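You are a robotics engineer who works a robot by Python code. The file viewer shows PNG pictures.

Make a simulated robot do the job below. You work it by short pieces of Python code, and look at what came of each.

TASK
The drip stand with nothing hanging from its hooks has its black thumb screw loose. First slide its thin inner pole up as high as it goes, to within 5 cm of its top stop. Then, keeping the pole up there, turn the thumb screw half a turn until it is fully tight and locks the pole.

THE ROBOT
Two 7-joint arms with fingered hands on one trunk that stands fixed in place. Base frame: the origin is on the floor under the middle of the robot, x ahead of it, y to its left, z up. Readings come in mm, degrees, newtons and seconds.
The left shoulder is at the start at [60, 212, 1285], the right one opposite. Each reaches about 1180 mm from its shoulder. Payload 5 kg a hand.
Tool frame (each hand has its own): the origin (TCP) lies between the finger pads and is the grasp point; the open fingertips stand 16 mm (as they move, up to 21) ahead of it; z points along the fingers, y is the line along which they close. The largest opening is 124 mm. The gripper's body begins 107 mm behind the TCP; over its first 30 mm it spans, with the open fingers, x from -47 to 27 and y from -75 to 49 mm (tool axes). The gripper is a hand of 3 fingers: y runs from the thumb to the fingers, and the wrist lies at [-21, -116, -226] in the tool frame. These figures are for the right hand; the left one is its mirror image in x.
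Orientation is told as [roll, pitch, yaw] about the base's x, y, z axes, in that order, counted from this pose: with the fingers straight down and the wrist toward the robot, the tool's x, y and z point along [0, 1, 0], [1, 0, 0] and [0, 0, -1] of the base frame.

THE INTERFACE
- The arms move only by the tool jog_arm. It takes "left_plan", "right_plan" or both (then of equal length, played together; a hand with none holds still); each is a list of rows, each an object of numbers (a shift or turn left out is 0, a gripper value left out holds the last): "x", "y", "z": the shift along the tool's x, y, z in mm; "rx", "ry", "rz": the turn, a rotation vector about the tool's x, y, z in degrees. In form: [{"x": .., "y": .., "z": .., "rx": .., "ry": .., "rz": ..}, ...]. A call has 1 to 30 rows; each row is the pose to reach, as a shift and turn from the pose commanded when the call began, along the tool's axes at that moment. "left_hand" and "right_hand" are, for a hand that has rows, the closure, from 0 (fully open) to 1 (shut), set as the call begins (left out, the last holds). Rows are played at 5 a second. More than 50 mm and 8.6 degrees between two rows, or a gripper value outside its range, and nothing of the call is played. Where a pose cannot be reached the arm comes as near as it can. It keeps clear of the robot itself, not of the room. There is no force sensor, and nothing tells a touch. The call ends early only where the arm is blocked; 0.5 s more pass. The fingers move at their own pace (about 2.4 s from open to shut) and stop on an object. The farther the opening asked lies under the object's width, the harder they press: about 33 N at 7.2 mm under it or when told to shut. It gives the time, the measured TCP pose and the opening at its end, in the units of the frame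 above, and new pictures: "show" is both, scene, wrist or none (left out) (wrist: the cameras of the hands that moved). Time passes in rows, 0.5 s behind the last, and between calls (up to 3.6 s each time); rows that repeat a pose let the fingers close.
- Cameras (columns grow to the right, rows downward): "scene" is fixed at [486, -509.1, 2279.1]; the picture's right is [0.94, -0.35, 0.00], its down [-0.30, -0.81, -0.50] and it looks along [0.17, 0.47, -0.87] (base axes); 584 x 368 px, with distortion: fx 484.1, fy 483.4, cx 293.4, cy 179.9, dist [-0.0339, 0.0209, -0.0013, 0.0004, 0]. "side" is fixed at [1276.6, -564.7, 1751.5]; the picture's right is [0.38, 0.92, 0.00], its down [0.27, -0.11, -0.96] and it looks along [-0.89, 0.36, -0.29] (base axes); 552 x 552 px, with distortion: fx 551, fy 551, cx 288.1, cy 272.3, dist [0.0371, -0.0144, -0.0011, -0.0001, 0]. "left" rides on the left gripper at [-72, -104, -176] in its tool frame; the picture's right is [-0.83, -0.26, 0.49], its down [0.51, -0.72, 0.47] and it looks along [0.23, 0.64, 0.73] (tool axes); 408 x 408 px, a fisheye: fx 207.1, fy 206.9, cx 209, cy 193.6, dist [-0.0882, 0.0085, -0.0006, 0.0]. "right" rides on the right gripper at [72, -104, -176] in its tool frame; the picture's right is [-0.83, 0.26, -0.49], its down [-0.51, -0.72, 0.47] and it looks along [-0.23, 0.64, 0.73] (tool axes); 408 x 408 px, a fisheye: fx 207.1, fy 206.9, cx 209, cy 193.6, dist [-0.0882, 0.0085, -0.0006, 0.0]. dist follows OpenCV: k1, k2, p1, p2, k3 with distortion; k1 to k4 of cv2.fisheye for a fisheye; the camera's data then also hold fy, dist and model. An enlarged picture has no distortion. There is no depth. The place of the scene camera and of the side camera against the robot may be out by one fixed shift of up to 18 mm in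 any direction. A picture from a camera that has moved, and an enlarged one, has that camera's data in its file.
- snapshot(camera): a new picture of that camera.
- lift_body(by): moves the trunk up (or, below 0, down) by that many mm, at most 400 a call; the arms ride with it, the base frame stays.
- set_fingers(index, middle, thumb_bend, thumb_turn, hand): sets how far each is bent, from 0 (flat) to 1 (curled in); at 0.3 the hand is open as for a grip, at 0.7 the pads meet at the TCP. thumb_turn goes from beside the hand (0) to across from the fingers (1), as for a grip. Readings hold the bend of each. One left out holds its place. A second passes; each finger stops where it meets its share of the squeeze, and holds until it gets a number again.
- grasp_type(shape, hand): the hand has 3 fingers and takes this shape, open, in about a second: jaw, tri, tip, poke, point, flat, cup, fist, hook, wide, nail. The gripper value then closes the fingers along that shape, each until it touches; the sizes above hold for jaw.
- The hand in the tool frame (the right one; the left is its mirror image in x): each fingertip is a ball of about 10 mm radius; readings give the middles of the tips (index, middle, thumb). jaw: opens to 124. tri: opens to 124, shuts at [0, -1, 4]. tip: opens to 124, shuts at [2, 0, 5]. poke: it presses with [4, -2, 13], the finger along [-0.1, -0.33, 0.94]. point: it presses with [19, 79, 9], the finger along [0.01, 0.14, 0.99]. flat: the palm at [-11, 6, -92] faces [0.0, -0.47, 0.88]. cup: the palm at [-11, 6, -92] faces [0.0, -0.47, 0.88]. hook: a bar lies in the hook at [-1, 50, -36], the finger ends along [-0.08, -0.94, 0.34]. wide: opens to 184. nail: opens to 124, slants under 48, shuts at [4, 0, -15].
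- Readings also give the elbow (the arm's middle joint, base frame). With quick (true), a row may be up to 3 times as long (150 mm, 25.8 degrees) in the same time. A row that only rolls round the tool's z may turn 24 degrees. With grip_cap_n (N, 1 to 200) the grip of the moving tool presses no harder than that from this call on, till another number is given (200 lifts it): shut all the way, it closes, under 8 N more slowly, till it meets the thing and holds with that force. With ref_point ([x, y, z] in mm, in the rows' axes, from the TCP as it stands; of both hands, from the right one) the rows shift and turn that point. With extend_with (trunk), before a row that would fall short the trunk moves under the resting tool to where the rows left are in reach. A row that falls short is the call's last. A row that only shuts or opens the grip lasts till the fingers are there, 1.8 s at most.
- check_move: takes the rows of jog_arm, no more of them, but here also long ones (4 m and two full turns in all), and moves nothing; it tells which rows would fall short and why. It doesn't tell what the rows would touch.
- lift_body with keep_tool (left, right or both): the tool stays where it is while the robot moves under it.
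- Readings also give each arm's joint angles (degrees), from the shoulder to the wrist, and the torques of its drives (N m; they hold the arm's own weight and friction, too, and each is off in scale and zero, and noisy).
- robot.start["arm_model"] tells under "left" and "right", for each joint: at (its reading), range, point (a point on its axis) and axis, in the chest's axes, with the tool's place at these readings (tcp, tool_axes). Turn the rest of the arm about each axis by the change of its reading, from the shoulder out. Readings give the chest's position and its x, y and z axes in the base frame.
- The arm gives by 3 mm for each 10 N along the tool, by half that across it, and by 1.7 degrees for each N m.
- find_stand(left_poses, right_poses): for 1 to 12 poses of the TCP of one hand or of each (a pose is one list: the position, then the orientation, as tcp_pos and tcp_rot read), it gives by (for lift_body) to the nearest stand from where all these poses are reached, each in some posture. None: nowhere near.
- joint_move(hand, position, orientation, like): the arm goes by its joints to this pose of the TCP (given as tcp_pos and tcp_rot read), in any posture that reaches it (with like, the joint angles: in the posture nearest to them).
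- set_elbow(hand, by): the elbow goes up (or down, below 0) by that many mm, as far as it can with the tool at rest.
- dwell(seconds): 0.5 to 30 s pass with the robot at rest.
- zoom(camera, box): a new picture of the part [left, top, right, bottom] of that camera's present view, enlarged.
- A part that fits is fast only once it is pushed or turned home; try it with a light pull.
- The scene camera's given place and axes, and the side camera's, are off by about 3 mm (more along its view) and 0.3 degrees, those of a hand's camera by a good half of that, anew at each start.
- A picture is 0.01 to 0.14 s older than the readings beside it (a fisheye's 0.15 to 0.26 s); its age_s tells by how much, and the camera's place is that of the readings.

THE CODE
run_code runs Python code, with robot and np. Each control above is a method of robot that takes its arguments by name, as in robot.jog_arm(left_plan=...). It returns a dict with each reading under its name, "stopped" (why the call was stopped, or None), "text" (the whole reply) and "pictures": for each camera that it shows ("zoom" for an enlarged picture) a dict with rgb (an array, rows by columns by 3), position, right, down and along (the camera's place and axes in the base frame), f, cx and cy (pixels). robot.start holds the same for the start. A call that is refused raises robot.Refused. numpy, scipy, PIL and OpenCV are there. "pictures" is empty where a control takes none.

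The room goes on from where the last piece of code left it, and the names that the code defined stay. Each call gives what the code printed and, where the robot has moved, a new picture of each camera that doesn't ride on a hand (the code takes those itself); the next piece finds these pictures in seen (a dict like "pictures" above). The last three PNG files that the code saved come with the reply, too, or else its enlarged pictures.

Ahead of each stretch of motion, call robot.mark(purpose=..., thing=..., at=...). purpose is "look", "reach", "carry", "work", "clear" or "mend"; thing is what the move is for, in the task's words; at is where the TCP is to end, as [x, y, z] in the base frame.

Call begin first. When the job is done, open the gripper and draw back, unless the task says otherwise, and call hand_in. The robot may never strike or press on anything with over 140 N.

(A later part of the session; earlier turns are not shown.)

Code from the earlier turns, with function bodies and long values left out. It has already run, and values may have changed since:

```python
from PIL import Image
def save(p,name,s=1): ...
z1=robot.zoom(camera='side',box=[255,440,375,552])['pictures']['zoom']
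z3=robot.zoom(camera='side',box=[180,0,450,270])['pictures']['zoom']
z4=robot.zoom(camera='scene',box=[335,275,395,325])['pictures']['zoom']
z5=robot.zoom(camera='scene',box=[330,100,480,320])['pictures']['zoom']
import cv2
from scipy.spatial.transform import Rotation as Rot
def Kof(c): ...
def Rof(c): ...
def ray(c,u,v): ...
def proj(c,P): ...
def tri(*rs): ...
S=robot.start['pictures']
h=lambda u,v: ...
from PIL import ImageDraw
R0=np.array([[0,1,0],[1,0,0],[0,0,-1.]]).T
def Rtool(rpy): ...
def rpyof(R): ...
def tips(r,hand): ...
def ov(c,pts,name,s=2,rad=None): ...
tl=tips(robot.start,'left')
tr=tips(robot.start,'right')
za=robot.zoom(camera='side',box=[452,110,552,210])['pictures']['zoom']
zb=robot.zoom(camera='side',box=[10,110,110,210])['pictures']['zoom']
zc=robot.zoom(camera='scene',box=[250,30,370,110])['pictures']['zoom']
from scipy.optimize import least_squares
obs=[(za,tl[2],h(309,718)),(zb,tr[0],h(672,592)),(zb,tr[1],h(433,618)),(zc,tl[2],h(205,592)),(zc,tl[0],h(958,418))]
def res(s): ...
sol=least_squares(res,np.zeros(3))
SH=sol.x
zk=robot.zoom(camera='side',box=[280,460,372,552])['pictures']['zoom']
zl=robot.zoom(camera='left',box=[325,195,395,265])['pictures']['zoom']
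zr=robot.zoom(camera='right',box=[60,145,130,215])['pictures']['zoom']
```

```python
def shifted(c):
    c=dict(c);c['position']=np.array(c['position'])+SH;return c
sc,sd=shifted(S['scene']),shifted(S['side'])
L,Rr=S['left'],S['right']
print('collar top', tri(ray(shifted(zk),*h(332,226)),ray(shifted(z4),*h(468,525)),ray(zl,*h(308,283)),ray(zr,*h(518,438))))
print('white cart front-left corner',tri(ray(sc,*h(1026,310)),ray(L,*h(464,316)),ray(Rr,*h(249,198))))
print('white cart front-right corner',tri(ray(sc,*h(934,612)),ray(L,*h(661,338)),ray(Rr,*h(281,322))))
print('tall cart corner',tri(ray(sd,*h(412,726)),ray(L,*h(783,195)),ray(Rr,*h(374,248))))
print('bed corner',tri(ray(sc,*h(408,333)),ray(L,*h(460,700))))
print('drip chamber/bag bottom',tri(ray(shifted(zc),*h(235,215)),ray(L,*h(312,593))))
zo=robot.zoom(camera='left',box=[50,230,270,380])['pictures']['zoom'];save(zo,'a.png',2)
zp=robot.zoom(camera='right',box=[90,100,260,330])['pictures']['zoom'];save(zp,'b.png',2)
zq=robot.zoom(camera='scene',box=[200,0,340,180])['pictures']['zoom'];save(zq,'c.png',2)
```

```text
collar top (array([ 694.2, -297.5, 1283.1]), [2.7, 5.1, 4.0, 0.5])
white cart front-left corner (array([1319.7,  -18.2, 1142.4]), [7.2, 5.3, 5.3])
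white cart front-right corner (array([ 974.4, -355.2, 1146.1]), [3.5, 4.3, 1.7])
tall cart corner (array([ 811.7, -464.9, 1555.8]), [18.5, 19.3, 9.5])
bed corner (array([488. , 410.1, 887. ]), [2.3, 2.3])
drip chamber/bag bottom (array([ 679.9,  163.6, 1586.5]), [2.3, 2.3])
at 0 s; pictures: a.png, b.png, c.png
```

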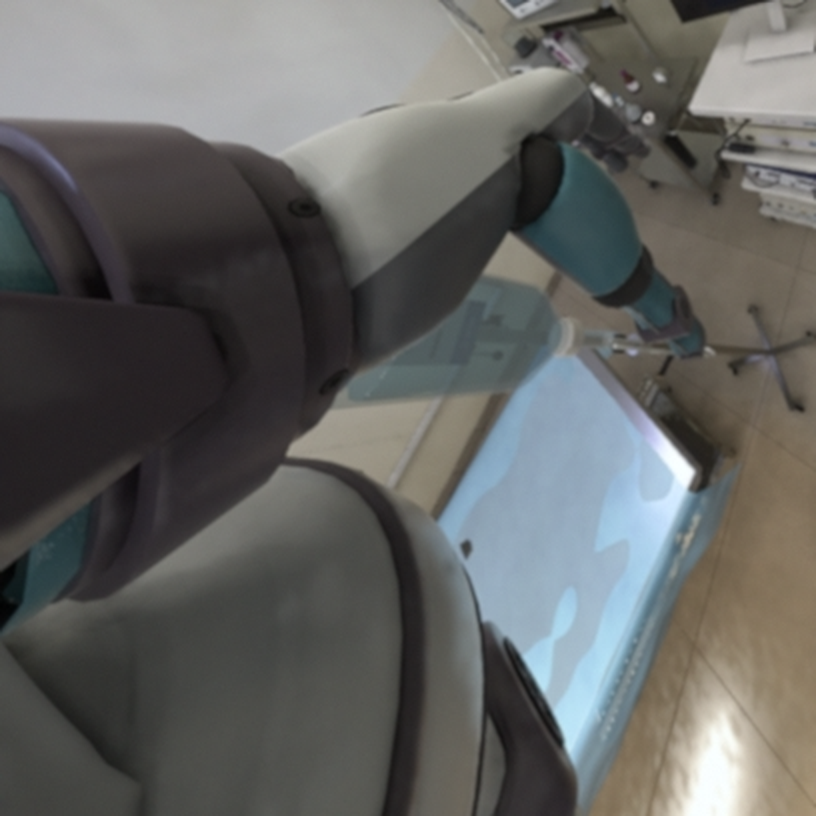

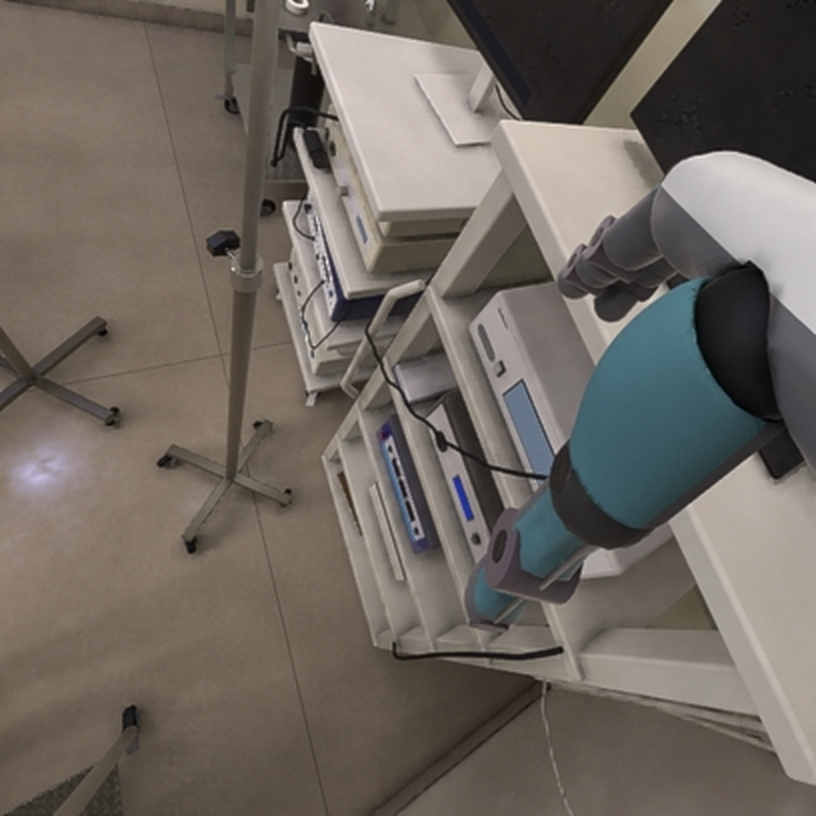

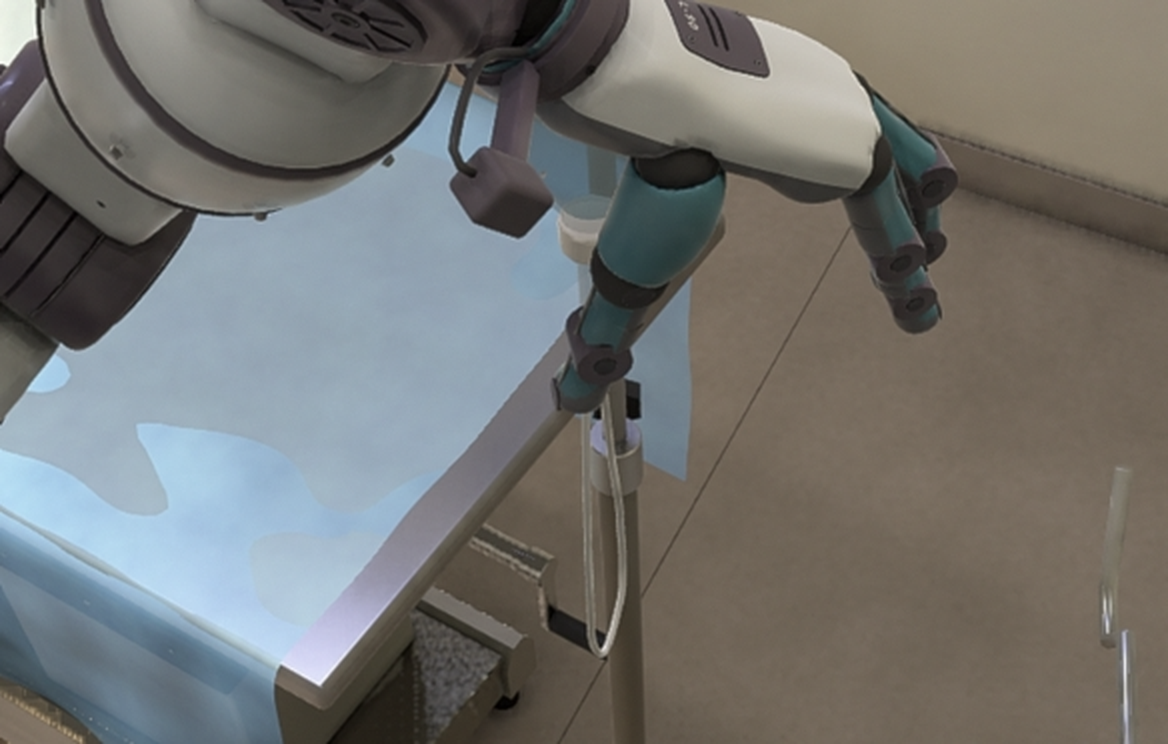

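```python
def onz(c,uv,z):
    o,d=ray(c,*uv);return (o+d*(z-o[2])/d[2]).round(0)
print('tall corner',tri(ray(sd,*h(412,726)),ray(zp,*h(500,121))),tri(ray(sd,*h(412,726)),ray(sc,*h(1016,664))),tri(ray(zp,*h(500,121)),ray(sc,*h(1016,664))))
zt=1530
print('tall cart edge',[onz(Rr,h(*p),zt) for p in [(374,248),(570,670),(483,254)]])
print('tube bottom',tri(ray(shifted(zq),*h(600,657)),ray(sd,*h(1085,850))))
print('other collar',tri(ray(shifted(zq),*h(616,437)),ray(zo,*h(709,352))))
print('cart handle',tri(ray(zp,*h(392,293)),ray(zl,*h(350,10))))
print('cart base corner',onz(zp,h(324,458),100),onz(zp,h(376,646),100))
AM=robot.start['arm_model']
CP=np.array(robot.start['chest position']);CA=np.array(robot.start['chest axes']).T
def fk(hand,q,cp=None,ca=None):
    cp=CP if cp is None else cp; ca=CA if ca is None else ca
    m=AM[hand];R=np.eye(3);t=np.zeros(3);pts=[]
    for i in range(7):
        p=np.array(m['point'][i]);a=np.array(m['axis'][i]);a=a/np.linalg.norm(a)
        pts.append(R@p+t)
        Ri=Rot.from_rotvec(a*np.radians(q[i]-m['at'][i])).as_matrix()
        t=R@(p-Ri@p)+t;R=R@Ri
    P=R@np.array(m['tcp'])+t;Rt=R@np.array(m['tool_axes']).T
    return ca@P+cp,ca@Rt,np.array(pts)@ca.T+cp
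for hd in('left','right'):
    P,R,pts=fk(hd,AM[hd]['at']);print(P,rpyof(R));print(pts.round())
```

```text
tall corner (array([ 837.9, -461.6, 1550.2]), [1.0, 1.0]) (array([ 834.9, -462.7, 1548.8]), [2.8, 2.8]) (array([ 831.7, -464.3, 1554.2]), [1.4, 1.4])
tall cart edge [array([ 864., -459., 1530.]), array([ 414., -903., 1530.]), array([1037., -621., 1530.])]
tube bottom (array([ 664. ,  144.7, 1242.3]), [7.6, 7.6])
other collar (array([ 628.9,   15.3, 1613.1]), [9.5, 9.5])
cart handle (array([ 826.8, -455.1, 1209.2]), [19.7, 19.7])
cart base corner [ 848. -499.  100.] [ 449. -897.  100.]
[ 693.041      5.25083 1667.55443] [-0.0063106   0.01278688  0.02822587]
[[  59.  128. 1285.]
 [  59.  212. 1285.]
 [ 175.  245. 1363.]
 [ 439.  292. 1566.]
 [ 502.  221. 1677.]
 [ 577.   27. 1893.]
 [ 610.   27. 1849.]]
[ 483.12127 -556.19561 1698.03595] [ 0.03568079 -0.09477632 -0.01644264]
[[  59. -128. 1285.]
 [  59. -212. 1285.]
 [  50. -322. 1376.]
 [  56. -567. 1608.]
 [ 147. -590. 1719.]
 [ 367. -578. 1923.]
 [ 400. -578. 1879.]]
at 0 s; pictures: none, as the robot has not moved
```

```python
P,R,pts=fk('left',AM['left']['at']);P2,R2,pts2=fk('right',AM['right']['at'])
chain=lambda pts:[pts[3],pts[4],pts[4]*.5+pts[5]*.5,pts[5],pts[6]]
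ov(sc,chain(pts),'a.png',2,75);ov(sd,chain(pts)+chain(pts2),'b.png',2,75)
zs=robot.zoom(camera='side',box=[402,290,552,440])['pictures']['zoom'];save(zs,'c.png',2)
```

```text
at 0 s; pictures: a.png, b.png, c.png
```

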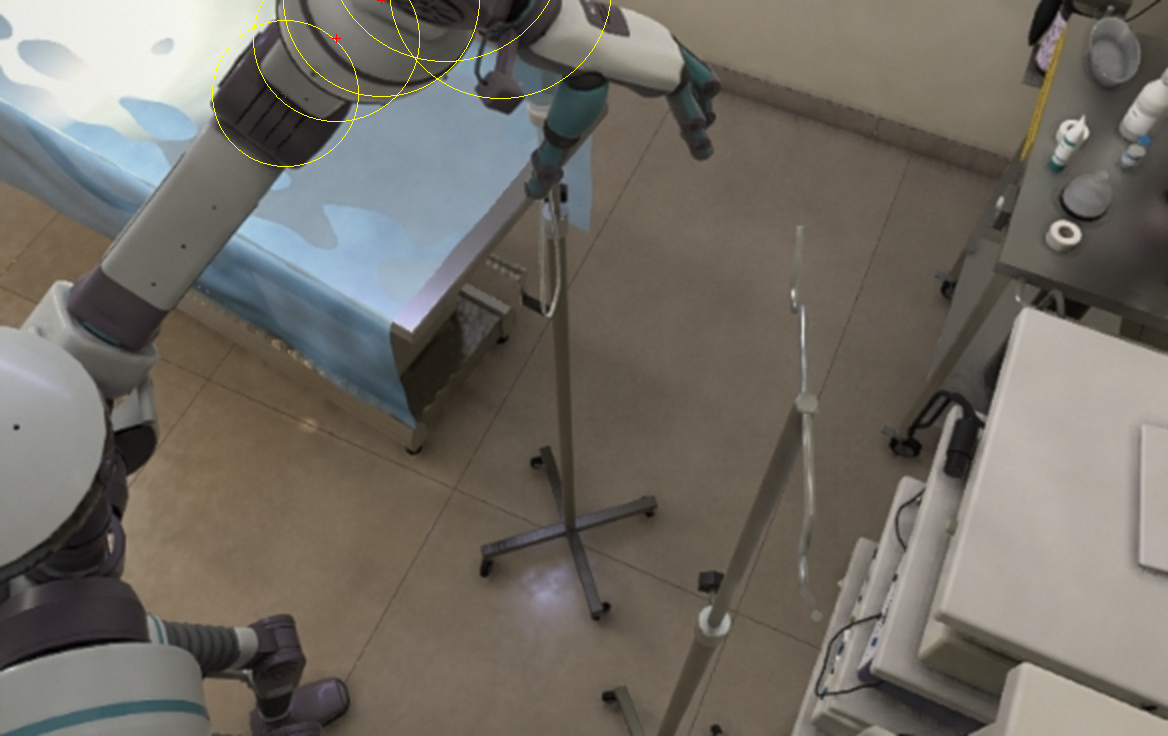

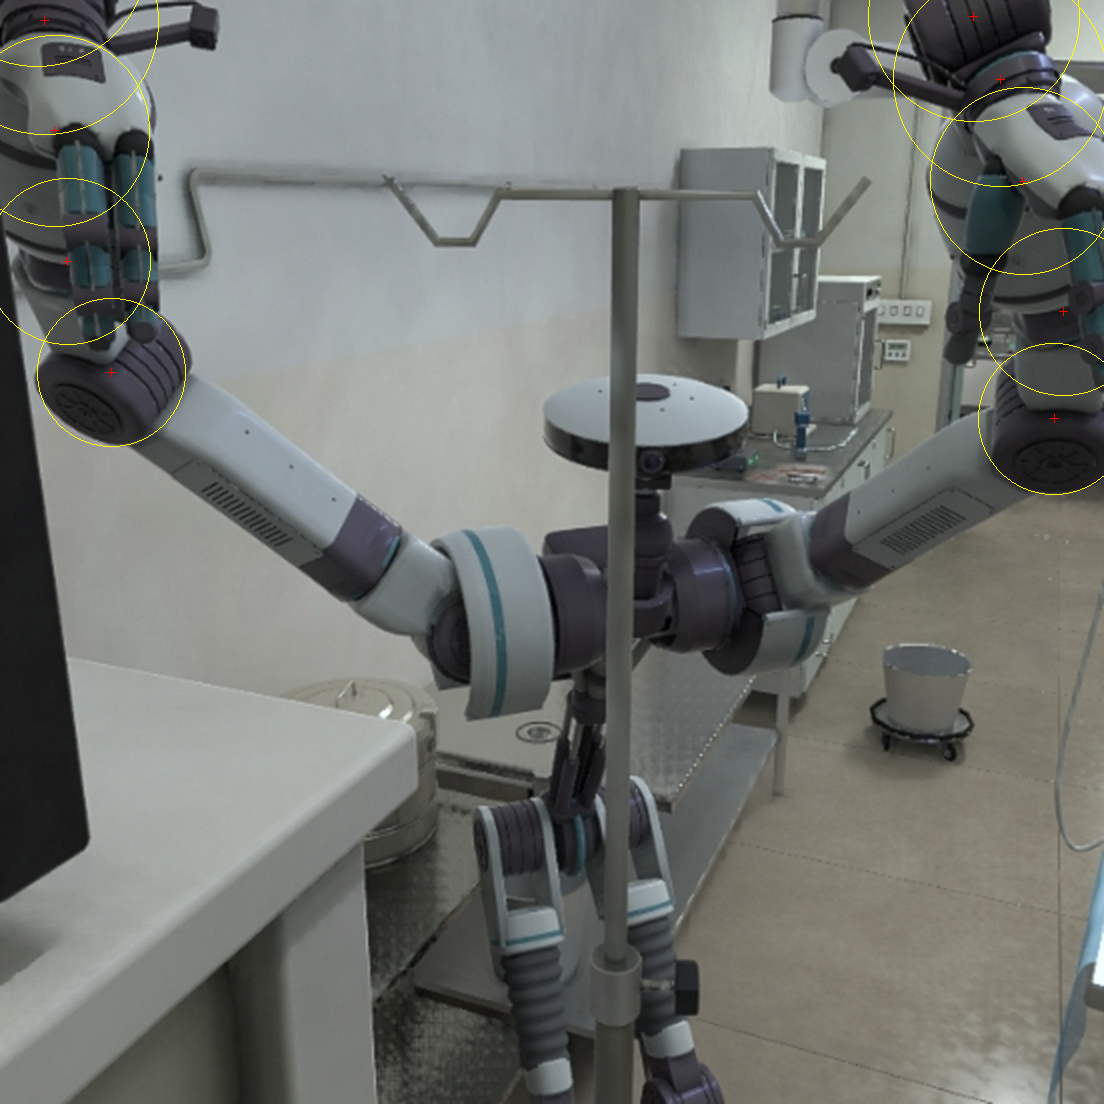

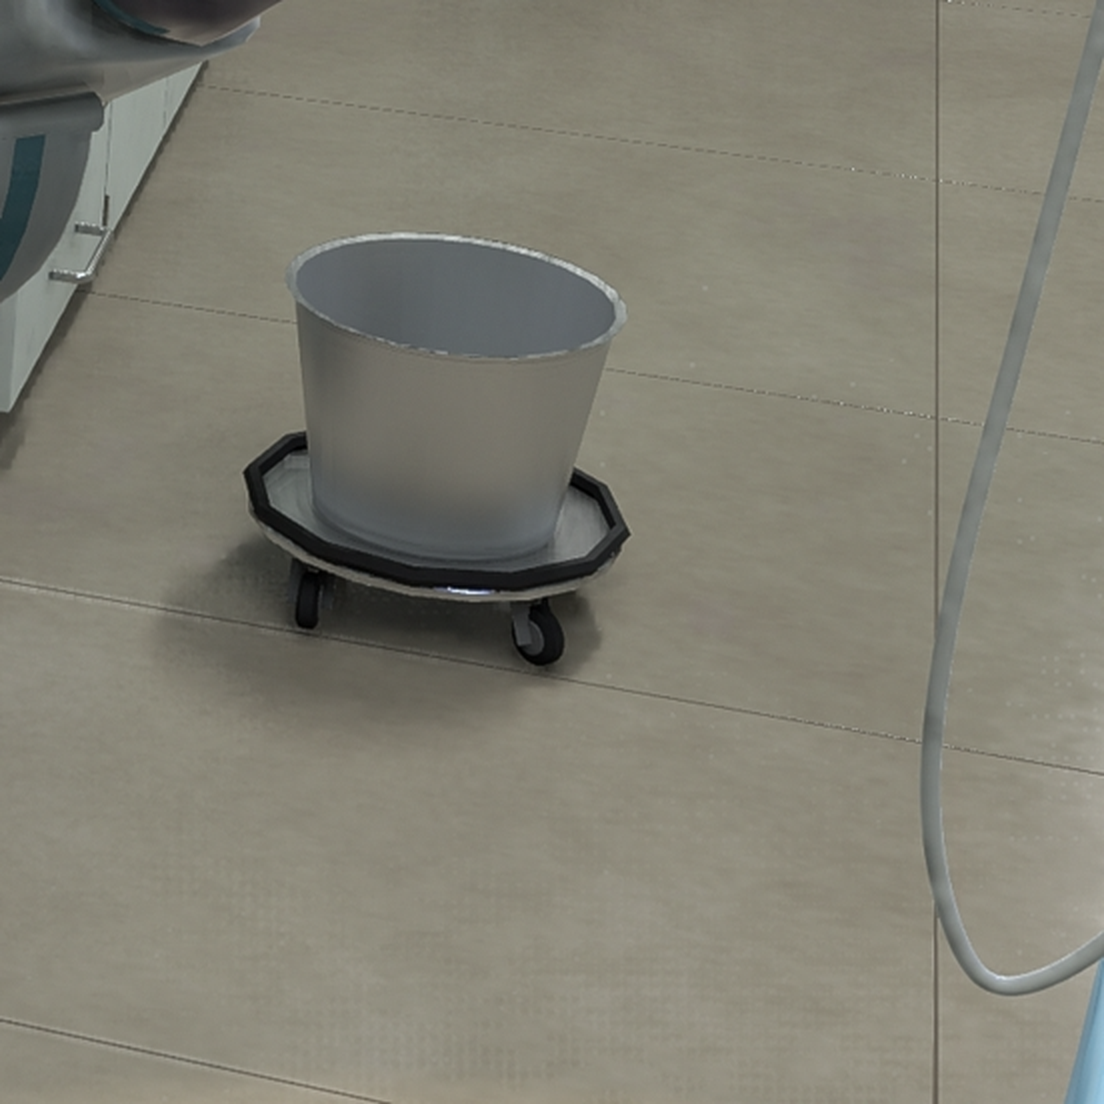

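```python
print('tube bottom',tri(ray(shifted(zq),*h(600,657)),ray(shifted(zs),*h(1010,985))))
# knob model fit
POLE=np.array([694.,-297.8])
def hexpts(p):
    x,y,z,az,ph,r,d0,d1=p
    n=np.array([np.cos(np.radians(az)),np.sin(np.radians(az)),0]);up=np.array([0,0,1.]);e=np.cross(-n,up) # e = up turned clockwise (seen from outside) by 90
    c=np.array([x,y,z])
    V=[r*(np.cos(np.radians(ph+60*k))*up+np.sin(np.radians(ph+60*k))*e) for k in range(6)]
    return np.array([c+n*d0+v for v in V]),np.array([c+n*d1+v for v in V])
p0=[694,-297.8,1262,65,0,19,40,56]
def drawhex(c,p,name,s=2):
    A,B=hexpts(p);im=Image.fromarray(c['rgb']);im=im.resize((im.width*s,im.height*s),Image.LANCZOS);d=ImageDraw.Draw(im)
    a=(proj(c,A)+.5)*s-.5;b=(proj(c,B)+.5)*s-.5
    for k in range(6):
        d.line([*a[k],*a[(k+1)%6]],fill='red');d.line([*b[k],*b[(k+1)%6]],fill='yellow');d.line([*a[k],*b[k]],fill='cyan');d.text(tuple(b[k]),str(k),fill='white')
    im.save(name)
drawhex(shifted(zk),p0,'a.png');drawhex(shifted(z4),p0,'b.png');drawhex(zr,p0,'c.png')
```

```text
tube bottom (array([ 662.9,  142.3, 1243.5]), [6.0, 6.0])
at 0 s; pictures: a.png, b.png, c.png
```

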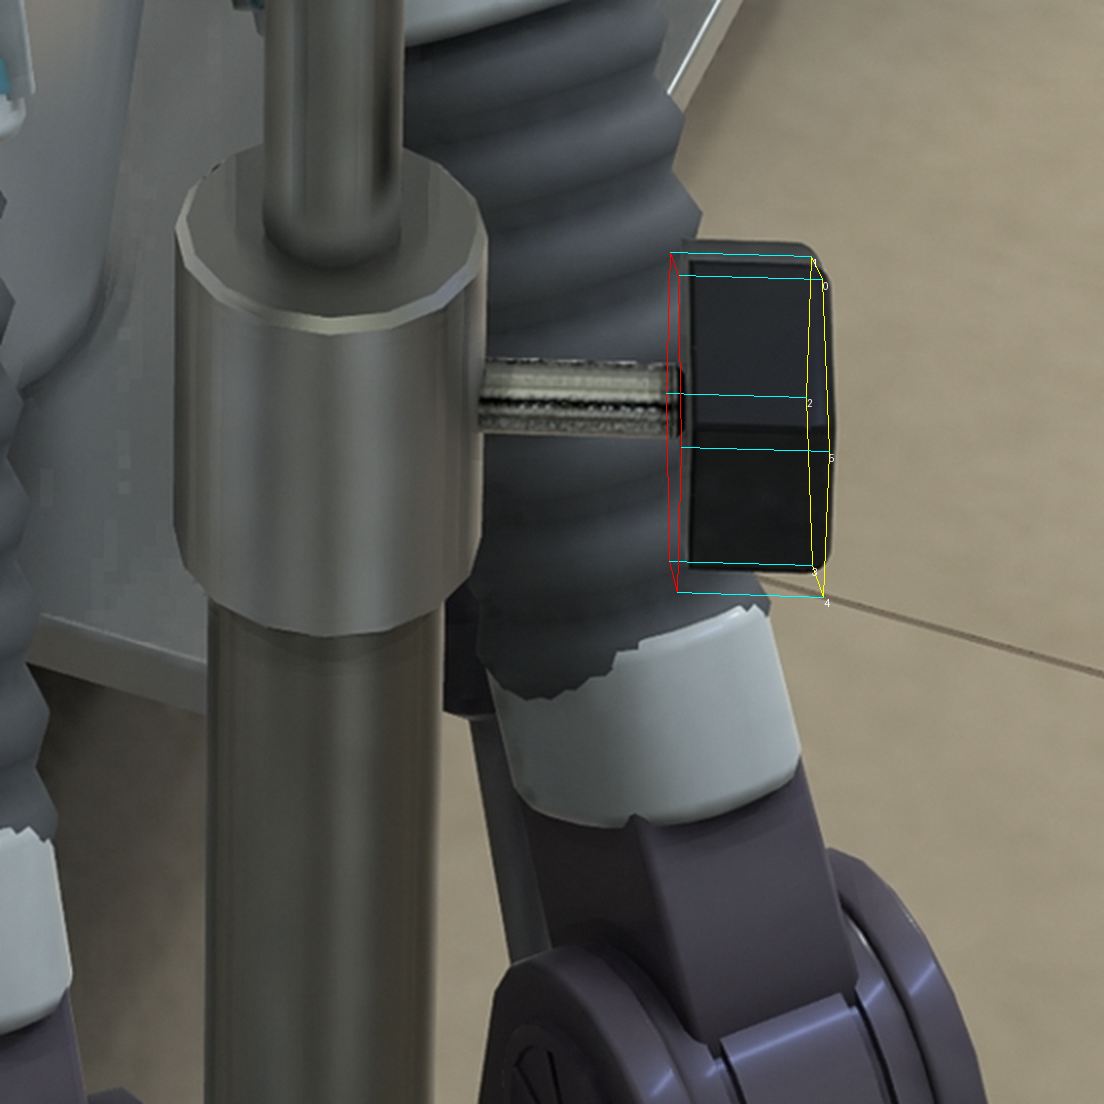

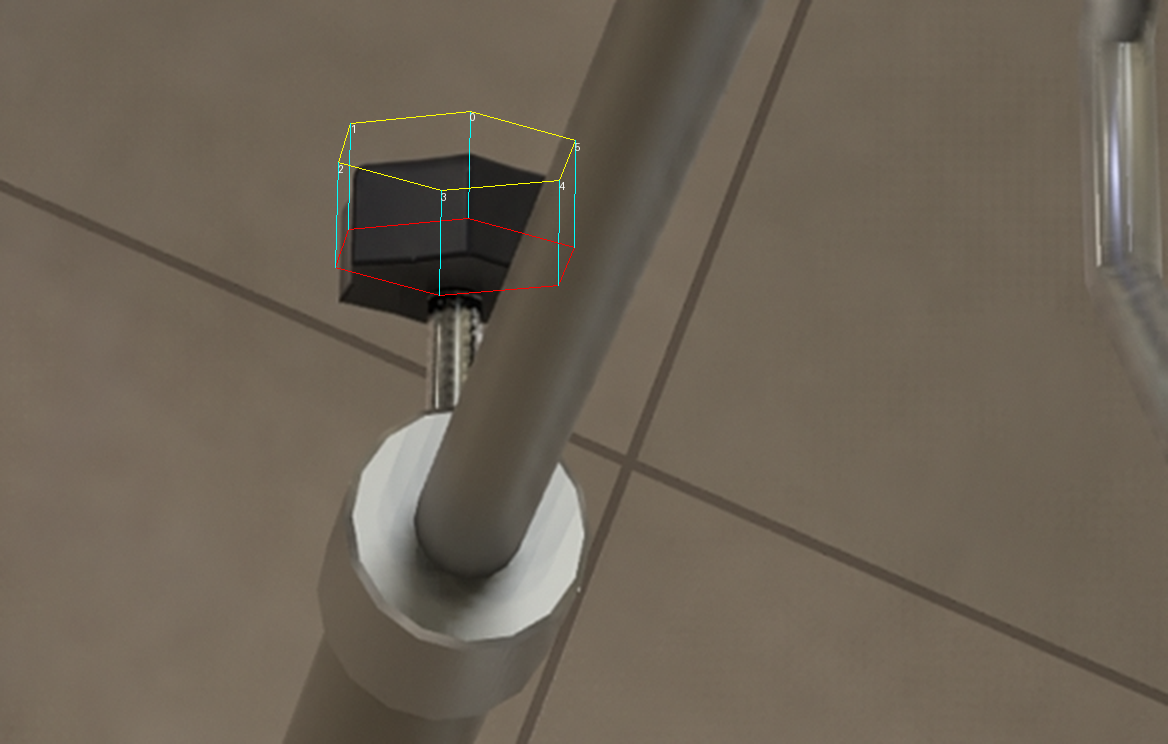

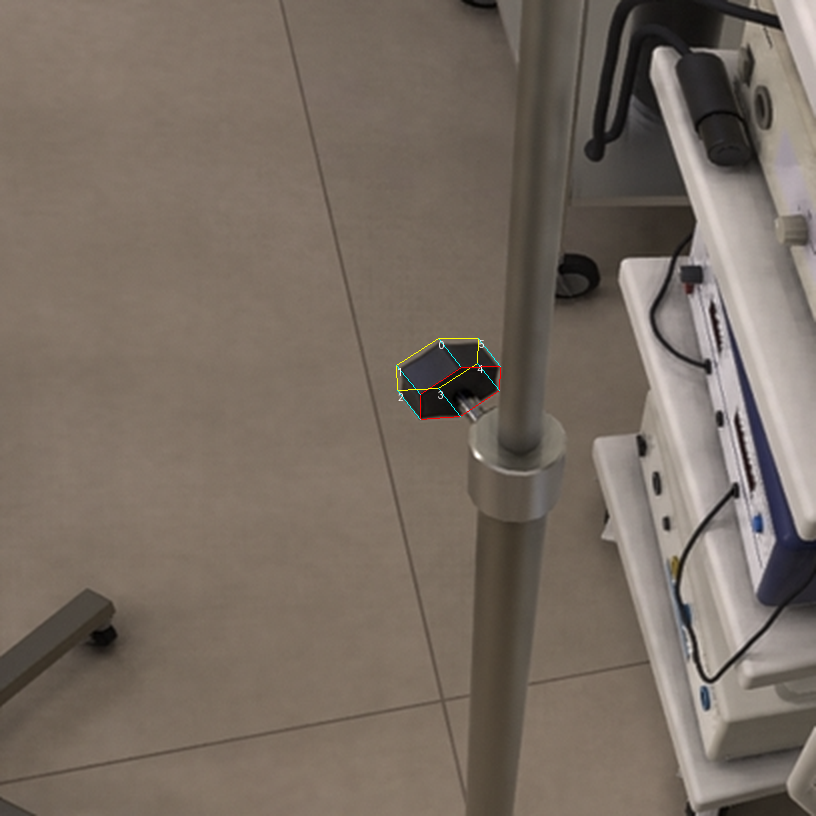

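```python
AZ=65.;N=np.array([np.cos(np.radians(AZ)),np.sin(np.radians(AZ)),0]);UP=np.array([0,0,1.]);E=np.cross(-N,UP)
KN=np.r_[POLE,1263]+48*N
def Rknob(th,N=N):
    e=np.cross(-N,UP);t=np.cos(np.radians(th))*UP+np.sin(np.radians(th))*e
    y=-t;z=-N;return np.c_[np.cross(y,z),y,z]
def Rpole(psi):
    z=np.array([np.cos(np.radians(psi)),np.sin(np.radians(psi)),0]);x=UP;return np.c_[x,np.cross(z,x),z]
def ik(hand,P,R,q0,w=0.02,elbow=None,we=0.02):
    lo,hi=np.array(AM[hand]['range']).T
    q0=np.clip(q0,lo+.01,hi-.01)
    def f(q):
        p,r,pts=fk(hand,q)
        e=[p-P,np.degrees(Rot.from_matrix(r@R.T).as_rotvec())*4,w*(q-q0)]
        if elbow is not None: e.append(we*(pts[3]-elbow))
        return np.concatenate(e)
    s=least_squares(f,q0,bounds=(lo,hi),xtol=1e-5,ftol=1e-5)
    return s.x,np.linalg.norm(s.fun[:6])
def spheres(hand,q):
    P,R,p=fk(hand,q);m=1 if hand=='right' else -1;out=[]
    for t in np.linspace(0,1,5): out.append((p[2]*(1-t)+p[3]*t,50,'upper'))
    out.append((p[3],72,'elbow'))
    for t,r in [(0,60),(.2,74),(.4,80),(.6,78),(.8,66),(1,62)]: out.append((p[4]*(1-t)+p[5]*t,r,'fore'))
    out.append((p[6],48,'wrist'))
    for c,r,n in [([72,-104,-176],28,'cam'),([-8,-35,-135],45,'palm'),([-5,10,-105],40,'palm'),([-4,55,-75],30,'fing'),([-4,72,-35],28,'fing'),([-4,72,0],24,'fing'),([0,-50,-85],22,'thumb'),([0,-65,-40],18,'thumb'),([0,-72,0],13,'thumb')]:
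        out.append((P+R@(np.array(c)*[m,1,1]),r,n))
    return out
def dseg(P,a,b):
    a=np.array(a,float);b=np.array(b,float);t=np.clip((P-a)@(b-a)/((b-a)@(b-a)),0,1);return np.linalg.norm(P-a-t*(b-a))
def obstacles(lift=0):
    return {'bottle':([680,164,1600],[680,164,1800],42),'tube':([660,130,1270],[680,164,1580],6),'tube2':([663,142,1243],[700,210,1300],6),
     'pole2':([730,284,0],[730,284,1900],15),'hook2':([672,150,1860],[790,420,1860],30),
     'pole':([*POLE,0],[*POLE,1775+lift],12),'hook':([638,-415,1760+lift],[749,-180,1760+lift],25)}
def clear(hand,q,lift=0,skip=()):
    best={}
    for c,r,n in spheres(hand,q):
        ds={k:dseg(c,a,b)-r-rr for k,(a,b,rr) in obstacles(lift).items() if k not in skip}
        d=(c[:2]-[835,-462])@[-.707,.707];s=(c[:2]-[835,-462])@[-.707,-.707]
        ds['cart']=np.linalg.norm([max(d,0),max(-s,0,s-620),max(c[2]-1550,0)])-r
        ds['bed']=np.linalg.norm([max(410-c[1],0),max(c[2]-890,0)])-r
        for k,d in ds.items():
            if k not in best or d<best[k][0]: best[k]=(round(d),n)
    return sorted(best.items(),key=lambda kv:kv[1][0])[:3]
np.set_printoptions(suppress=True,linewidth=200)
rng=np.random.default_rng(0)
for th in (-30,0,30,90,150,180,210):
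    sols=[]
    lo,hi=np.array(AM['left']['range']).T
    for i in range(14):
        q,e=ik('left',KN,Rknob(th),rng.uniform(lo,hi),w=0.001,elbow=np.array([400,100,1000]),we=0.01)
        if e<1.5 and not any(np.abs(q-s).max()<15 for s in sols): sols.append(q)
    for q in sols: print(th,q.round(),fk('left',q)[2][3].round(),clear('left',q,400,skip=('pole',)))
```

```text
-30 [ 94.  -7. -29.  58. -82. 115. -29.] [ 516.  137. 1159.] [('tube', (9, 'fore')), ('tube2', (12, 'fore')), ('pole2', (153, 'fore'))]
0 [  84.  -13.  -15.   74. -108.  115.  -51.] [ 483.   98. 1091.] [('tube', (33, 'fore')), ('tube2', (38, 'fore')), ('pole2', (180, 'fore'))]
0 [  84.  -13.  -15.   74.   72. -115.  129.] [ 483.   98. 1091.] [('tube', (33, 'fore')), ('tube2', (38, 'fore')), ('pole2', (180, 'fore'))]
0 [ 146.    6. -135.   74. -164.  -62.   82.] [ 474.  234. 1524.] [('tube', (-24, 'fore')), ('bottle', (30, 'fore')), ('pole2', (107, 'fore'))]
30 [  76.  -15.  -11.   86.   60. -105.  104.] [ 448.   83. 1035.] [('tube', (39, 'fore')), ('tube2', (43, 'fore')), ('pole2', (186, 'fore'))]
30 [  76.  -15.  -12.   86. -120.  105.  -75.] [ 448.   84. 1035.] [('tube', (39, 'fore')), ('tube2', (43, 'fore')), ('pole2', (186, 'fore'))]
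30 [ 145.   13. -130.   86. -164.  -37.   55.] [ 472.  295. 1515.] [('tube', (-43, 'fore')), ('bottle', (49, 'fore')), ('tube2', (82, 'fore'))]
90 [109.  27. -90.  94.   4.  11. 172.] [ 502.  393. 1255.] [('tube', (-52, 'fore')), ('tube2', (-52, 'fore')), ('pole2', (44, 'fore'))]
90 [ 63. -12. -14.  94.  67. -69.  50.] [387. 105. 951.] [('tube2', (65, 'fore')), ('tube', (66, 'fore')), ('cart', (162, 'fing'))]
90 [  63.  -12.  -14.   94. -113.   69. -130.] [387. 104. 951.] [('tube2', (65, 'fore')), ('tube', (66, 'fore')), ('cart', (162, 'fing'))]
90 [ 111.   26.  -93.   94. -164.  -11.  -18.] [ 503.  393. 1269.] [('tube', (-55, 'fore')), ('tube2', (-51, 'fore')), ('pole2', (44, 'fore'))]
150 [ 65. -12. -15.  77. 114. -63. -34.] [397. 102. 962.] [('tube2', (122, 'fore')), ('tube', (136, 'fore')), ('cart', (185, 'fing'))]
150 [ 65. -12. -15.  77. -66.  63. 146.] [397. 103. 962.] [('tube2', (122, 'fore')), ('tube', (136, 'fore')), ('cart', (185, 'fing'))]
150 [  91.   16.  -71.   77. -164.  -44.  -81.] [ 498.  311. 1118.] [('tube2', (29, 'fore')), ('tube', (53, 'fore')), ('pole2', (62, 'fore'))]
180 [ 72. -14. -14.  62. 128. -80. -69.] [ 433.   87. 1011.] [('tube2', (132, 'fore')), ('tube', (146, 'fore')), ('pole2', (195, 'fore'))]
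180 [  94.    9.  -73.   62. -164.  -69. -103.] [ 515.  253. 1141.] [('tube2', (29, 'fore')), ('tube', (55, 'fore')), ('pole2', (76, 'fore'))]
180 [ 72. -14. -14.  62. -52.  80. 111.] [ 433.   88. 1011.] [('tube2', (132, 'fore')), ('tube', (146, 'fore')), ('pole2', (195, 'fore'))]
210 [ 101.    2.  -80.   45. -164.  -93. -125.] [ 530.  190. 1193.] [('tube2', (0, 'fore')), ('tube', (24, 'fore')), ('pole2', (104, 'fore'))]
210 [ 83. -16. -12.  45. -50. 102.  81.] [ 472.   70. 1085.] [('tube2', (117, 'fore')), ('tube', (129, 'fore')), ('cart', (199, 'thumb'))]
210 [  83.  -16.  -12.   45.  130. -102.  -99.] [ 472.   70. 1086.] [('tube2', (117, 'fore')), ('tube', (129, 'fore')), ('cart', (199, 'thumb'))]
at 0 s; pictures: none, as the robot has not moved
```

```python
from scipy.spatial.transform import Slerp
def rows_from(P0,Rm0,poses):
    out=[]
    for P,R in poses:
        d=Rm0.T@(np.array(P)-P0);rv=np.degrees(Rot.from_matrix(Rm0.T@R).as_rotvec())
        out.append(dict(zip(('x','y','z','rx','ry','rz'),[round(float(v),3) for v in (*d,*rv)])))
    return out
def slerp(Ra,Rb,t): return Ra@Rot.from_rotvec(t*Rot.from_matrix(Ra.T@Rb).as_rotvec()).as_matrix()
def bez(ps,t):
    ps=[np.array(p,float) for p in ps]
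    while len(ps)>1: ps=[a*(1-t)+b*t for a,b in zip(ps,ps[1:])]
    return ps[0]
def steps(P0,Rm0,poses):
    a=[(P0,Rm0)]+list(poses)
    return max(np.linalg.norm(p[0]-q[0]) for p,q in zip(a,a[1:])),max(np.degrees(Rot.from_matrix(p[1].T@q[1]).magnitude()) for p,q in zip(a,a[1:]))
st=robot.start
PR0,RR0=np.array(st['right_tcp_pos']),Rtool(st['right_tcp_rot'])
PL0,RL0=np.array(st['left_tcp_pos']),Rtool(st['left_tcp_rot'])
PSI=10;RG=Rpole(PSI);G=np.r_[POLE,1380.]
pre=G-70*RG[:,2]
ease=lambda t:0.5*t+0.5*(3*t*t-2*t**3)
n=18
pathR=[(bez([PR0,[500,-480,1540],pre-110*RG[:,2]+[0,0,10],pre],ease(i/n)),slerp(RR0,RG,ease(i/n))) for i in range(1,n+1)]
print(steps(PR0,RR0,pathR))
q=np.array(st['right_joint angles'])
for P,R in pathR+[(G+[0,0,z],RG) for z in range(0,601,100)]:
    q,e=ik('right',P,R,q);print(P.round(),q.round(),round(e,1),fk('right',q)[2][3].round(),clear('right',q))
r=robot.check_move(right_plan=rows_from(PR0,RR0,pathR+[(G,RG),(G+[0,0,600],RG)]));print(r)
```

```text
(np.float64(34.5944609471055), np.float64(7.921395753172384))
[ 485. -548. 1682.] [ 32. 127.  30.  74. 123. -93.   8.] 0.0 [  44. -581. 1591.] [('hook', (116, 'fing')), ('cart', (164, 'fing')), ('pole', (253, 'fing'))]
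[ 487. -538. 1663.] [ 35. 124.  29.  80. 121. -90.  14.] 0.0 [  32. -597. 1570.] [('hook', (116, 'fing')), ('cart', (156, 'fing')), ('pole', (249, 'fing'))]
[ 489. -525. 1641.] [ 38. 121.  27.  87. 119. -86.  22.] 0.0 [  21. -615. 1543.] [('hook', (119, 'fing')), ('cart', (148, 'fing')), ('pole', (240, 'fing'))]
[ 492. -510. 1616.] [ 43. 117.  25.  94. 115. -83.  31.] 0.0 [  13. -633. 1510.] [('hook', (123, 'fing')), ('cart', (142, 'fing')), ('pole', (231, 'fing'))]
[ 496. -493. 1590.] [ 48. 112.  23. 101. 110. -80.  41.] 0.0 [  10. -651. 1472.] [('hook', (130, 'fing')), ('cart', (139, 'fing')), ('pole', (219, 'fing'))]
[ 500. -474. 1563.] [ 53. 106.  20. 109. 103. -78.  52.] 0.0 [  17. -669. 1426.] [('cart', (141, 'fing')), ('hook', (142, 'fing')), ('pole', (207, 'fing'))]
[ 506. -454. 1535.] [ 58.  98.  19. 117.  94. -80.  64.] 0.0 [  42. -684. 1370.] [('cart', (147, 'fing')), ('hook', (158, 'fing')), ('pole', (194, 'fing'))]
[ 512. -433. 1509.] [ 59.  89.  21. 124.  84. -84.  75.] 0.0 [  84. -691. 1307.] [('cart', (156, 'fing')), ('hook', (178, 'fing')), ('pole', (180, 'fing'))]
[ 520. -412. 1483.] [ 57.  82.  23. 131.  75. -87.  85.] 0.0 [ 117. -687. 1258.] [('cart', (165, 'fing')), ('pole', (166, 'fing')), ('hook', (200, 'fing'))]
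[ 529. -391. 1460.] [ 55.  77.  23. 137.  66. -88.  95.] 0.0 [ 137. -681. 1222.] [('pole', (152, 'fing')), ('cart', (173, 'fing')), ('hook', (223, 'fing'))]
[ 539. -373. 1440.] [ 53.  74.  20. 143.  57. -89. 105.] 0.0 [ 149. -676. 1200.] [('pole', (138, 'fing')), ('cart', (179, 'fing')), ('hook', (245, 'fing'))]
[ 551. -356. 1422.] [ 58.  72.  12. 144.  50. -90. 113.] 13.8 [ 170. -669. 1188.] [('pole', (122, 'fing')), ('cart', (174, 'fing')), ('hook', (257, 'fing'))]
[ 563. -342. 1408.] [  65.   57.    6.  144.   39. -100.  110.] 29.9 [ 257. -617. 1122.] [('pole', (105, 'fing')), ('cart', (166, 'fing')), ('hook', (266, 'fing'))]
[ 576. -331. 1397.] [  68.   42.    4.  144.   24. -108.  104.] 39.7 [ 334. -535. 1060.] [('pole', (89, 'fing')), ('cart', (158, 'fing')), ('hook', (276, 'fing'))]
[ 590. -322. 1389.] [  68.   27.    3.  144.    6. -110.   96.] 42.7 [ 383. -435. 1009.] [('pole', (76, 'fing')), ('cart', (154, 'fing')), ('hook', (289, 'fing'))]
[ 603. -316. 1384.] [  65.   21.    0.  144.   -7. -106.   97.] 38.9 [ 386. -384.  978.] [('pole', (63, 'thumb')), ('cart', (154, 'fing')), ('hook', (304, 'fing'))]
[ 615. -312. 1381.] [  62.   18.   -2.  144.  -16. -101.  100.] 30.4 [ 377. -355.  954.] [('pole', (59, 'thumb')), ('cart', (157, 'fing')), ('hook', (319, 'fing'))]
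[ 625. -310. 1380.] [ 60.  16.  -4. 144. -21. -98. 103.] 20.6 [ 367. -341.  940.] [('pole', (57, 'fing')), ('cart', (160, 'fing')), ('hook', (328, 'fing'))]
[ 694. -298. 1380.] [ 60.  15.  -6. 138. -22. -91. 106.] 0.0 [ 368. -333.  938.] [('pole', (36, 'fing')), ('cart', (133, 'fing')), ('hook', (316, 'cam'))]
[ 694. -298. 1480.] [  75.   14.   -6.  134.  -19. -100.  101.] 0.0 [ 448. -327. 1028.] [('pole', (36, 'fing')), ('cart', (133, 'fing')), ('hook', (230, 'fing'))]
[ 694. -298. 1580.] [  89.   14.   -7.  127.  -18. -106.   97.] 0.0 [ 500. -320. 1129.] [('pole', (36, 'fing')), ('hook', (131, 'fing')), ('cart', (135, 'fing'))]
[ 694. -298. 1680.] [ 102.   12.   -7.  117.  -17. -108.   95.] 0.0 [ 526. -311. 1231.] [('hook', (32, 'fing')), ('pole', (36, 'fing')), ('cart', (177, 'fing'))]
[ 694. -298. 1780.] [ 114.   11.   -8.  105.  -16. -108.   93.] 0.0 [ 529. -300. 1329.] [('hook', (-32, 'fing')), ('pole', (36, 'fing')), ('cart', (251, 'fing'))]
[ 694. -298. 1880.] [ 126.   10.   -9.   91.  -16. -105.   93.] 0.0 [ 512. -286. 1424.] [('hook', (64, 'fing')), ('pole', (88, 'fing')), ('cart', (280, 'elbow'))]
[ 694. -298. 1980.] [ 138.    8.  -10.   74.  -16. -100.   93.] 0.0 [ 474. -270. 1519.] [('hook', (114, 'fore')), ('pole', (130, 'fore')), ('cart', (319, 'elbow'))]
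{'stopped': None, 'text': 'right hand would fall short: row 12, 13, 14, 15, 16, 17, 18, 19 (row 12: joint 4 at its end (1 is at the shoulder); short by 17.0 mm and 5.0 degrees; another posture of the arm reaches the last pose; with extend_with the robot looks for a place from which the rows are in reach)\nright fingertips at the last pose, as now bent (base frame): [[711.0, -368.0, 1990.0], [712.0, -369.0, 1965.0], [684.0, -227.0, 1981.0]]', 'right hand would fall short': 'row 12, 13, 14, 15, 16, 17, 18, 19 (row 12: joint 4 at its end (1 is at the shoulder); short by 17.0 mm and 5.0 degrees; another posture of the arm reaches the last pose; with extend_with the robot looks for a place from which the rows are in reach)', 'right fingertips at the last pose, as now bent (base frame)': [[711.0, -368.0, 1990.0], [712.0, -369.0, 1965.0], [684.0, -227.0, 1981.0]], 'pictures': {}}
at 0 s; pictures: scene, side
```

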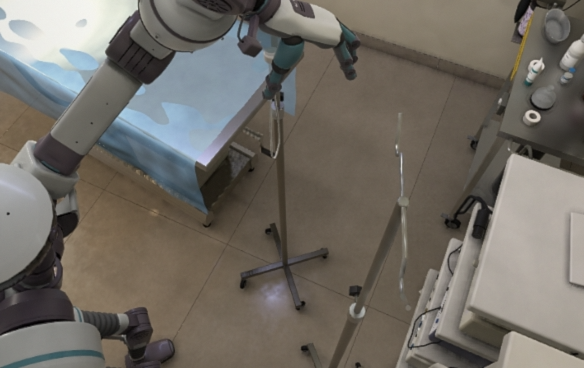

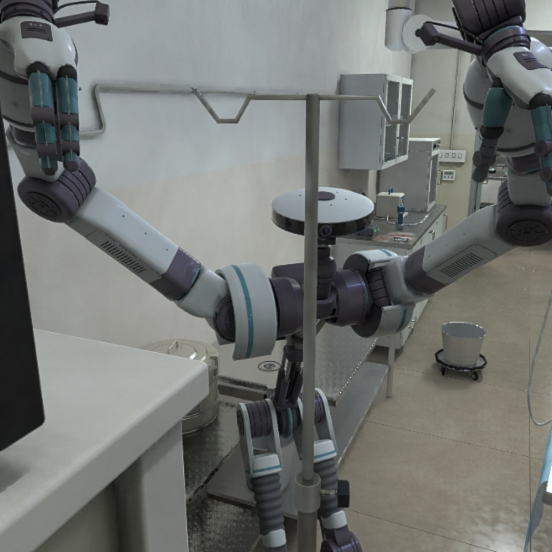

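```python
for PSI in (45,55):
    RG=Rpole(PSI);G=np.r_[POLE,1400.]
    pre=G-60*RG[:,2]
    n=16
    pathR=[(bez([PR0,[530,-520,1560],pre-90*RG[:,2]+[0,0,10],pre],ease(i/n)),slerp(RR0,RG,ease(i/n))) for i in range(1,n+1)]
    print(steps(PR0,RR0,pathR))
    q=np.array(st['right_joint angles'])
    for P,R in pathR+[(G+[0,0,z],RG) for z in range(0,601,100)]:
        q,e=ik('right',P,R,q);print(P.round(),q.round(),round(e,1),fk('right',q)[2][3].round(),clear('right',q,max(0,P[2]-1400) if P[0]>690 else 0))
    r=robot.check_move(right_plan=rows_from(PR0,RR0,pathR+[(G,RG),(G+[0,0,600],RG)]));print(r['text'])
print(clear('left',np.array(st['left_joint angles'])))
```

```text
(np.float64(35.88534697347504), np.float64(7.66233563099561))
[ 488. -551. 1682.] [ 30. 128.  31.  73. 124. -93.   7.] 0.0 [  50. -580. 1593.] [('hook', (116, 'fing')), ('cart', (160, 'fing')), ('pole', (254, 'fing'))]
[ 495. -545. 1662.] [ 32. 125.  30.  77. 123. -91.  12.] 0.0 [  44. -596. 1573.] [('hook', (118, 'fing')), ('cart', (147, 'fing')), ('pole', (249, 'fing'))]
[ 503. -536. 1639.] [ 34. 121.  29.  82. 123. -87.  18.] 0.0 [  39. -613. 1547.] [('hook', (120, 'fing')), ('cart', (132, 'fing')), ('pole', (240, 'fing'))]
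[ 513. -525. 1613.] [ 37. 117.  27.  87. 121. -83.  25.] 0.0 [  35. -632. 1515.] [('cart', (118, 'fing')), ('hook', (125, 'fing')), ('pole', (229, 'fing'))]
[ 524. -511. 1585.] [ 40. 112.  25.  93. 118. -79.  33.] 0.0 [  34. -651. 1476.] [('cart', (107, 'fing')), ('hook', (133, 'fing')), ('pole', (216, 'fing'))]
[ 535. -495. 1557.] [ 44. 106.  23.  99. 114. -75.  42.] 0.0 [  40. -669. 1430.] [('cart', (100, 'fing')), ('hook', (145, 'fing')), ('pole', (201, 'fing'))]
[ 548. -477. 1528.] [ 47.  98.  22. 105. 107. -73.  52.] 0.0 [  57. -684. 1372.] [('cart', (94, 'fing')), ('hook', (162, 'fing')), ('pole', (184, 'fing'))]
[ 561. -458. 1501.] [ 48.  89.  23. 111.  99. -73.  61.] 0.0 [  87. -691. 1304.] [('cart', (95, 'fing')), ('pole', (166, 'fing')), ('hook', (180, 'palm'))]
[ 574. -439. 1476.] [ 46.  81.  26. 117.  91. -72.  70.] 0.0 [ 113. -687. 1243.] [('cart', (98, 'fing')), ('pole', (148, 'fing')), ('hook', (200, 'palm'))]
[ 588. -420. 1454.] [ 44.  75.  28. 122.  84. -70.  79.] 0.0 [ 128. -678. 1194.] [('cart', (102, 'fing')), ('pole', (130, 'fing')), ('hook', (221, 'palm'))]
[ 601. -401. 1436.] [ 42.  70.  27. 126.  76. -67.  87.] 0.0 [ 139. -667. 1154.] [('cart', (105, 'fing')), ('pole', (113, 'fing')), ('hook', (240, 'cam'))]
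[ 614. -384. 1422.] [ 42.  65.  25. 129.  68. -64.  94.] 0.0 [ 150. -653. 1120.] [('pole', (97, 'fing')), ('cart', (108, 'fing')), ('hook', (253, 'cam'))]
[ 625. -370. 1412.] [ 42.  61.  22. 132.  61. -63. 101.] 0.0 [ 163. -638. 1090.] [('pole', (83, 'fing')), ('cart', (111, 'fing')), ('hook', (266, 'cam'))]
[ 636. -357. 1405.] [ 43.  57.  19. 133.  53. -62. 107.] 0.0 [ 178. -621. 1063.] [('pole', (72, 'fing')), ('cart', (113, 'fing')), ('hook', (276, 'cam'))]
[ 645. -347. 1402.] [ 45.  54.  17. 135.  47. -62. 112.] 0.0 [ 193. -603. 1041.] [('pole', (64, 'fing')), ('cart', (115, 'fing')), ('hook', (284, 'cam'))]
[ 652. -340. 1400.] [ 46.  50.  15. 135.  42. -63. 115.] 0.0 [ 206. -587. 1024.] [('pole', (58, 'fing')), ('cart', (116, 'fing')), ('hook', (290, 'cam'))]
[ 694. -298. 1400.] [ 55.  46.   3. 133.  35. -65. 116.] 0.0 [ 264. -557. 1022.] [('pole', (36, 'fing')), ('cart', (116, 'fing')), ('hook', (275, 'cam'))]
[ 694. -298. 1500.] [ 72.  47.  -2. 128.  40. -74. 117.] 0.0 [ 329. -561. 1096.] [('pole', (36, 'fing')), ('cart', (116, 'fing')), ('hook', (275, 'cam'))]
[ 694. -298. 1600.] [ 89.  45.  -7. 121.  44. -81. 115.] 0.0 [ 384. -548. 1177.] [('pole', (36, 'fing')), ('cart', (123, 'fing')), ('hook', (275, 'cam'))]
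[ 694. -298. 1700.] [104.  42. -12. 111.  45. -87. 112.] 0.0 [ 423. -524. 1263.] [('pole', (36, 'fing')), ('cart', (175, 'elbow')), ('hook', (275, 'cam'))]
[ 694. -298. 1800.] [118.  37. -16.  99.  45. -90. 108.] 0.0 [ 442. -494. 1352.] [('pole', (36, 'fing')), ('cart', (184, 'elbow')), ('hook', (275, 'cam'))]
[ 694. -298. 1900.] [131.  32. -20.  84.  43. -90. 104.] 0.0 [ 440. -457. 1443.] [('pole', (36, 'fing')), ('cart', (211, 'elbow')), ('hook', (275, 'cam'))]
[ 694. -298. 2000.] [144.  26. -23.  65.  42. -88.  97.] 0.0 [ 413. -413. 1539.] [('pole', (36, 'fing')), ('cart', (261, 'elbow')), ('hook', (275, 'cam'))]
every row is in reach
right fingertips at the last pose, as now bent (base frame): [[748.0, -346.0, 2010.0], [749.0, -346.0, 1985.0], [645.0, -246.0, 2001.0]]
(np.float64(35.84014024909944), np.float64(7.411083268235983))
[ 488. -551. 1682.] [ 30. 128.  31.  72. 124. -94.   6.] 0.0 [  51. -579. 1593.] [('hook', (116, 'fing')), ('cart', (160, 'fing')), ('pole', (253, 'fing'))]
[ 495. -545. 1662.] [ 32. 125.  30.  76. 124. -91.  11.] 0.0 [  47. -594. 1574.] [('hook', (117, 'fing')), ('cart', (146, 'fing')), ('pole', (248, 'fing'))]
[ 504. -537. 1639.] [ 33. 121.  29.  80. 124. -88.  17.] 0.0 [  43. -612. 1550.] [('hook', (119, 'fing')), ('cart', (131, 'fing')), ('pole', (239, 'fing'))]
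[ 515. -527. 1613.] [ 35. 117.  28.  85. 123. -84.  23.] 0.0 [  41. -630. 1520.] [('cart', (116, 'fing')), ('hook', (124, 'fing')), ('pole', (228, 'fing'))]
[ 527. -514. 1585.] [ 38. 112.  26.  90. 122. -80.  30.] 0.0 [  41. -648. 1484.] [('cart', (104, 'fing')), ('hook', (132, 'fing')), ('pole', (214, 'fing'))]
[ 540. -499. 1557.] [ 40. 107.  24.  96. 119. -76.  37.] 0.0 [  45. -665. 1441.] [('cart', (93, 'fing')), ('hook', (145, 'fing')), ('pole', (199, 'fing'))]
[ 555. -483. 1528.] [ 43. 101.  23. 101. 114. -72.  45.] 0.0 [  56. -680. 1391.] [('cart', (85, 'fing')), ('hook', (161, 'palm')), ('pole', (182, 'fing'))]
[ 570. -466. 1501.] [ 44.  93.  23. 106. 108. -70.  54.] 0.0 [  77. -689. 1331.] [('cart', (84, 'fing')), ('pole', (164, 'fing')), ('hook', (178, 'palm'))]
[ 584. -447. 1476.] [ 44.  85.  25. 111. 101. -68.  62.] 0.0 [  99. -690. 1271.] [('cart', (84, 'fing')), ('pole', (146, 'fing')), ('hook', (198, 'palm'))]
[ 599. -429. 1454.] [ 41.  79.  26. 115.  95. -65.  69.] 0.0 [ 115. -684. 1222.] [('cart', (86, 'fing')), ('pole', (128, 'fing')), ('hook', (213, 'cam'))]
[ 613. -411. 1436.] [ 40.  74.  26. 119.  89. -61.  77.] 0.0 [ 124. -676. 1182.] [('cart', (88, 'fing')), ('pole', (112, 'fing')), ('hook', (227, 'cam'))]
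[ 625. -394. 1422.] [ 38.  70.  25. 122.  82. -57.  84.] 0.0 [ 131. -667. 1150.] [('cart', (90, 'fing')), ('pole', (96, 'fing')), ('hook', (240, 'cam'))]
[ 637. -379. 1412.] [ 38.  66.  23. 125.  76. -53.  91.] 0.0 [ 139. -656. 1122.] [('pole', (83, 'fing')), ('cart', (93, 'fing')), ('hook', (253, 'cam'))]
[ 646. -366. 1405.] [ 39.  63.  20. 126.  69. -51.  97.] 0.0 [ 150. -644. 1096.] [('pole', (72, 'fing')), ('cart', (96, 'fing')), ('hook', (264, 'cam'))]
[ 654. -355. 1402.] [ 41.  60.  18. 128.  64. -51. 103.] 0.0 [ 162. -630. 1073.] [('pole', (64, 'fing')), ('cart', (98, 'fing')), ('hook', (273, 'cam'))]
[ 660. -347. 1400.] [ 42.  57.  16. 129.  59. -50. 106.] 0.0 [ 174. -617. 1055.] [('pole', (58, 'fing')), ('cart', (100, 'fing')), ('hook', (279, 'cam'))]
[ 694. -298. 1400.] [ 52.  52.   5. 128.  50. -54. 110.] 0.0 [ 234. -590. 1046.] [('pole', (36, 'fing')), ('cart', (111, 'fing')), ('hook', (265, 'cam'))]
[ 694. -298. 1500.] [ 70.  53.  -1. 124.  55. -63. 112.] 0.0 [ 294. -593. 1113.] [('pole', (36, 'fing')), ('cart', (111, 'fing')), ('hook', (265, 'cam'))]
[ 694. -298. 1600.] [ 87.  51.  -8. 117.  58. -71. 111.] 0.0 [ 351. -579. 1184.] [('pole', (36, 'fing')), ('cart', (118, 'fing')), ('hook', (265, 'cam'))]
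[ 694. -298. 1700.] [103.  46. -13. 107.  59. -78. 109.] 0.0 [ 396. -553. 1264.] [('pole', (36, 'fing')), ('cart', (173, 'fore')), ('hook', (265, 'cam'))]
[ 694. -298. 1800.] [118.  41. -18.  95.  58. -82. 105.] 0.0 [ 421. -520. 1351.] [('pole', (36, 'fing')), ('cart', (176, 'fore')), ('hook', (265, 'cam'))]
[ 694. -298. 1900.] [131.  36. -21.  80.  57. -84. 100.] 0.0 [ 425. -480. 1443.] [('pole', (36, 'fing')), ('cart', (200, 'fore')), ('hook', (265, 'cam'))]
[ 694. -298. 2000.] [145.  29. -25.  60.  55. -84.  93.] 0.0 [ 401. -430. 1541.] [('pole', (36, 'fing')), ('cart', (257, 'elbow')), ('hook', (265, 'cam'))]
every row is in reach
right fingertips at the last pose, as now bent (base frame): [[755.0, -336.0, 2010.0], [757.0, -336.0, 1985.0], [637.0, -256.0, 2001.0]]
[('bottle', (26, 'fore')), ('hook2', (35, 'fore')), ('hook', (131, 'palm'))]
at 0 s; pictures: scene, side
```

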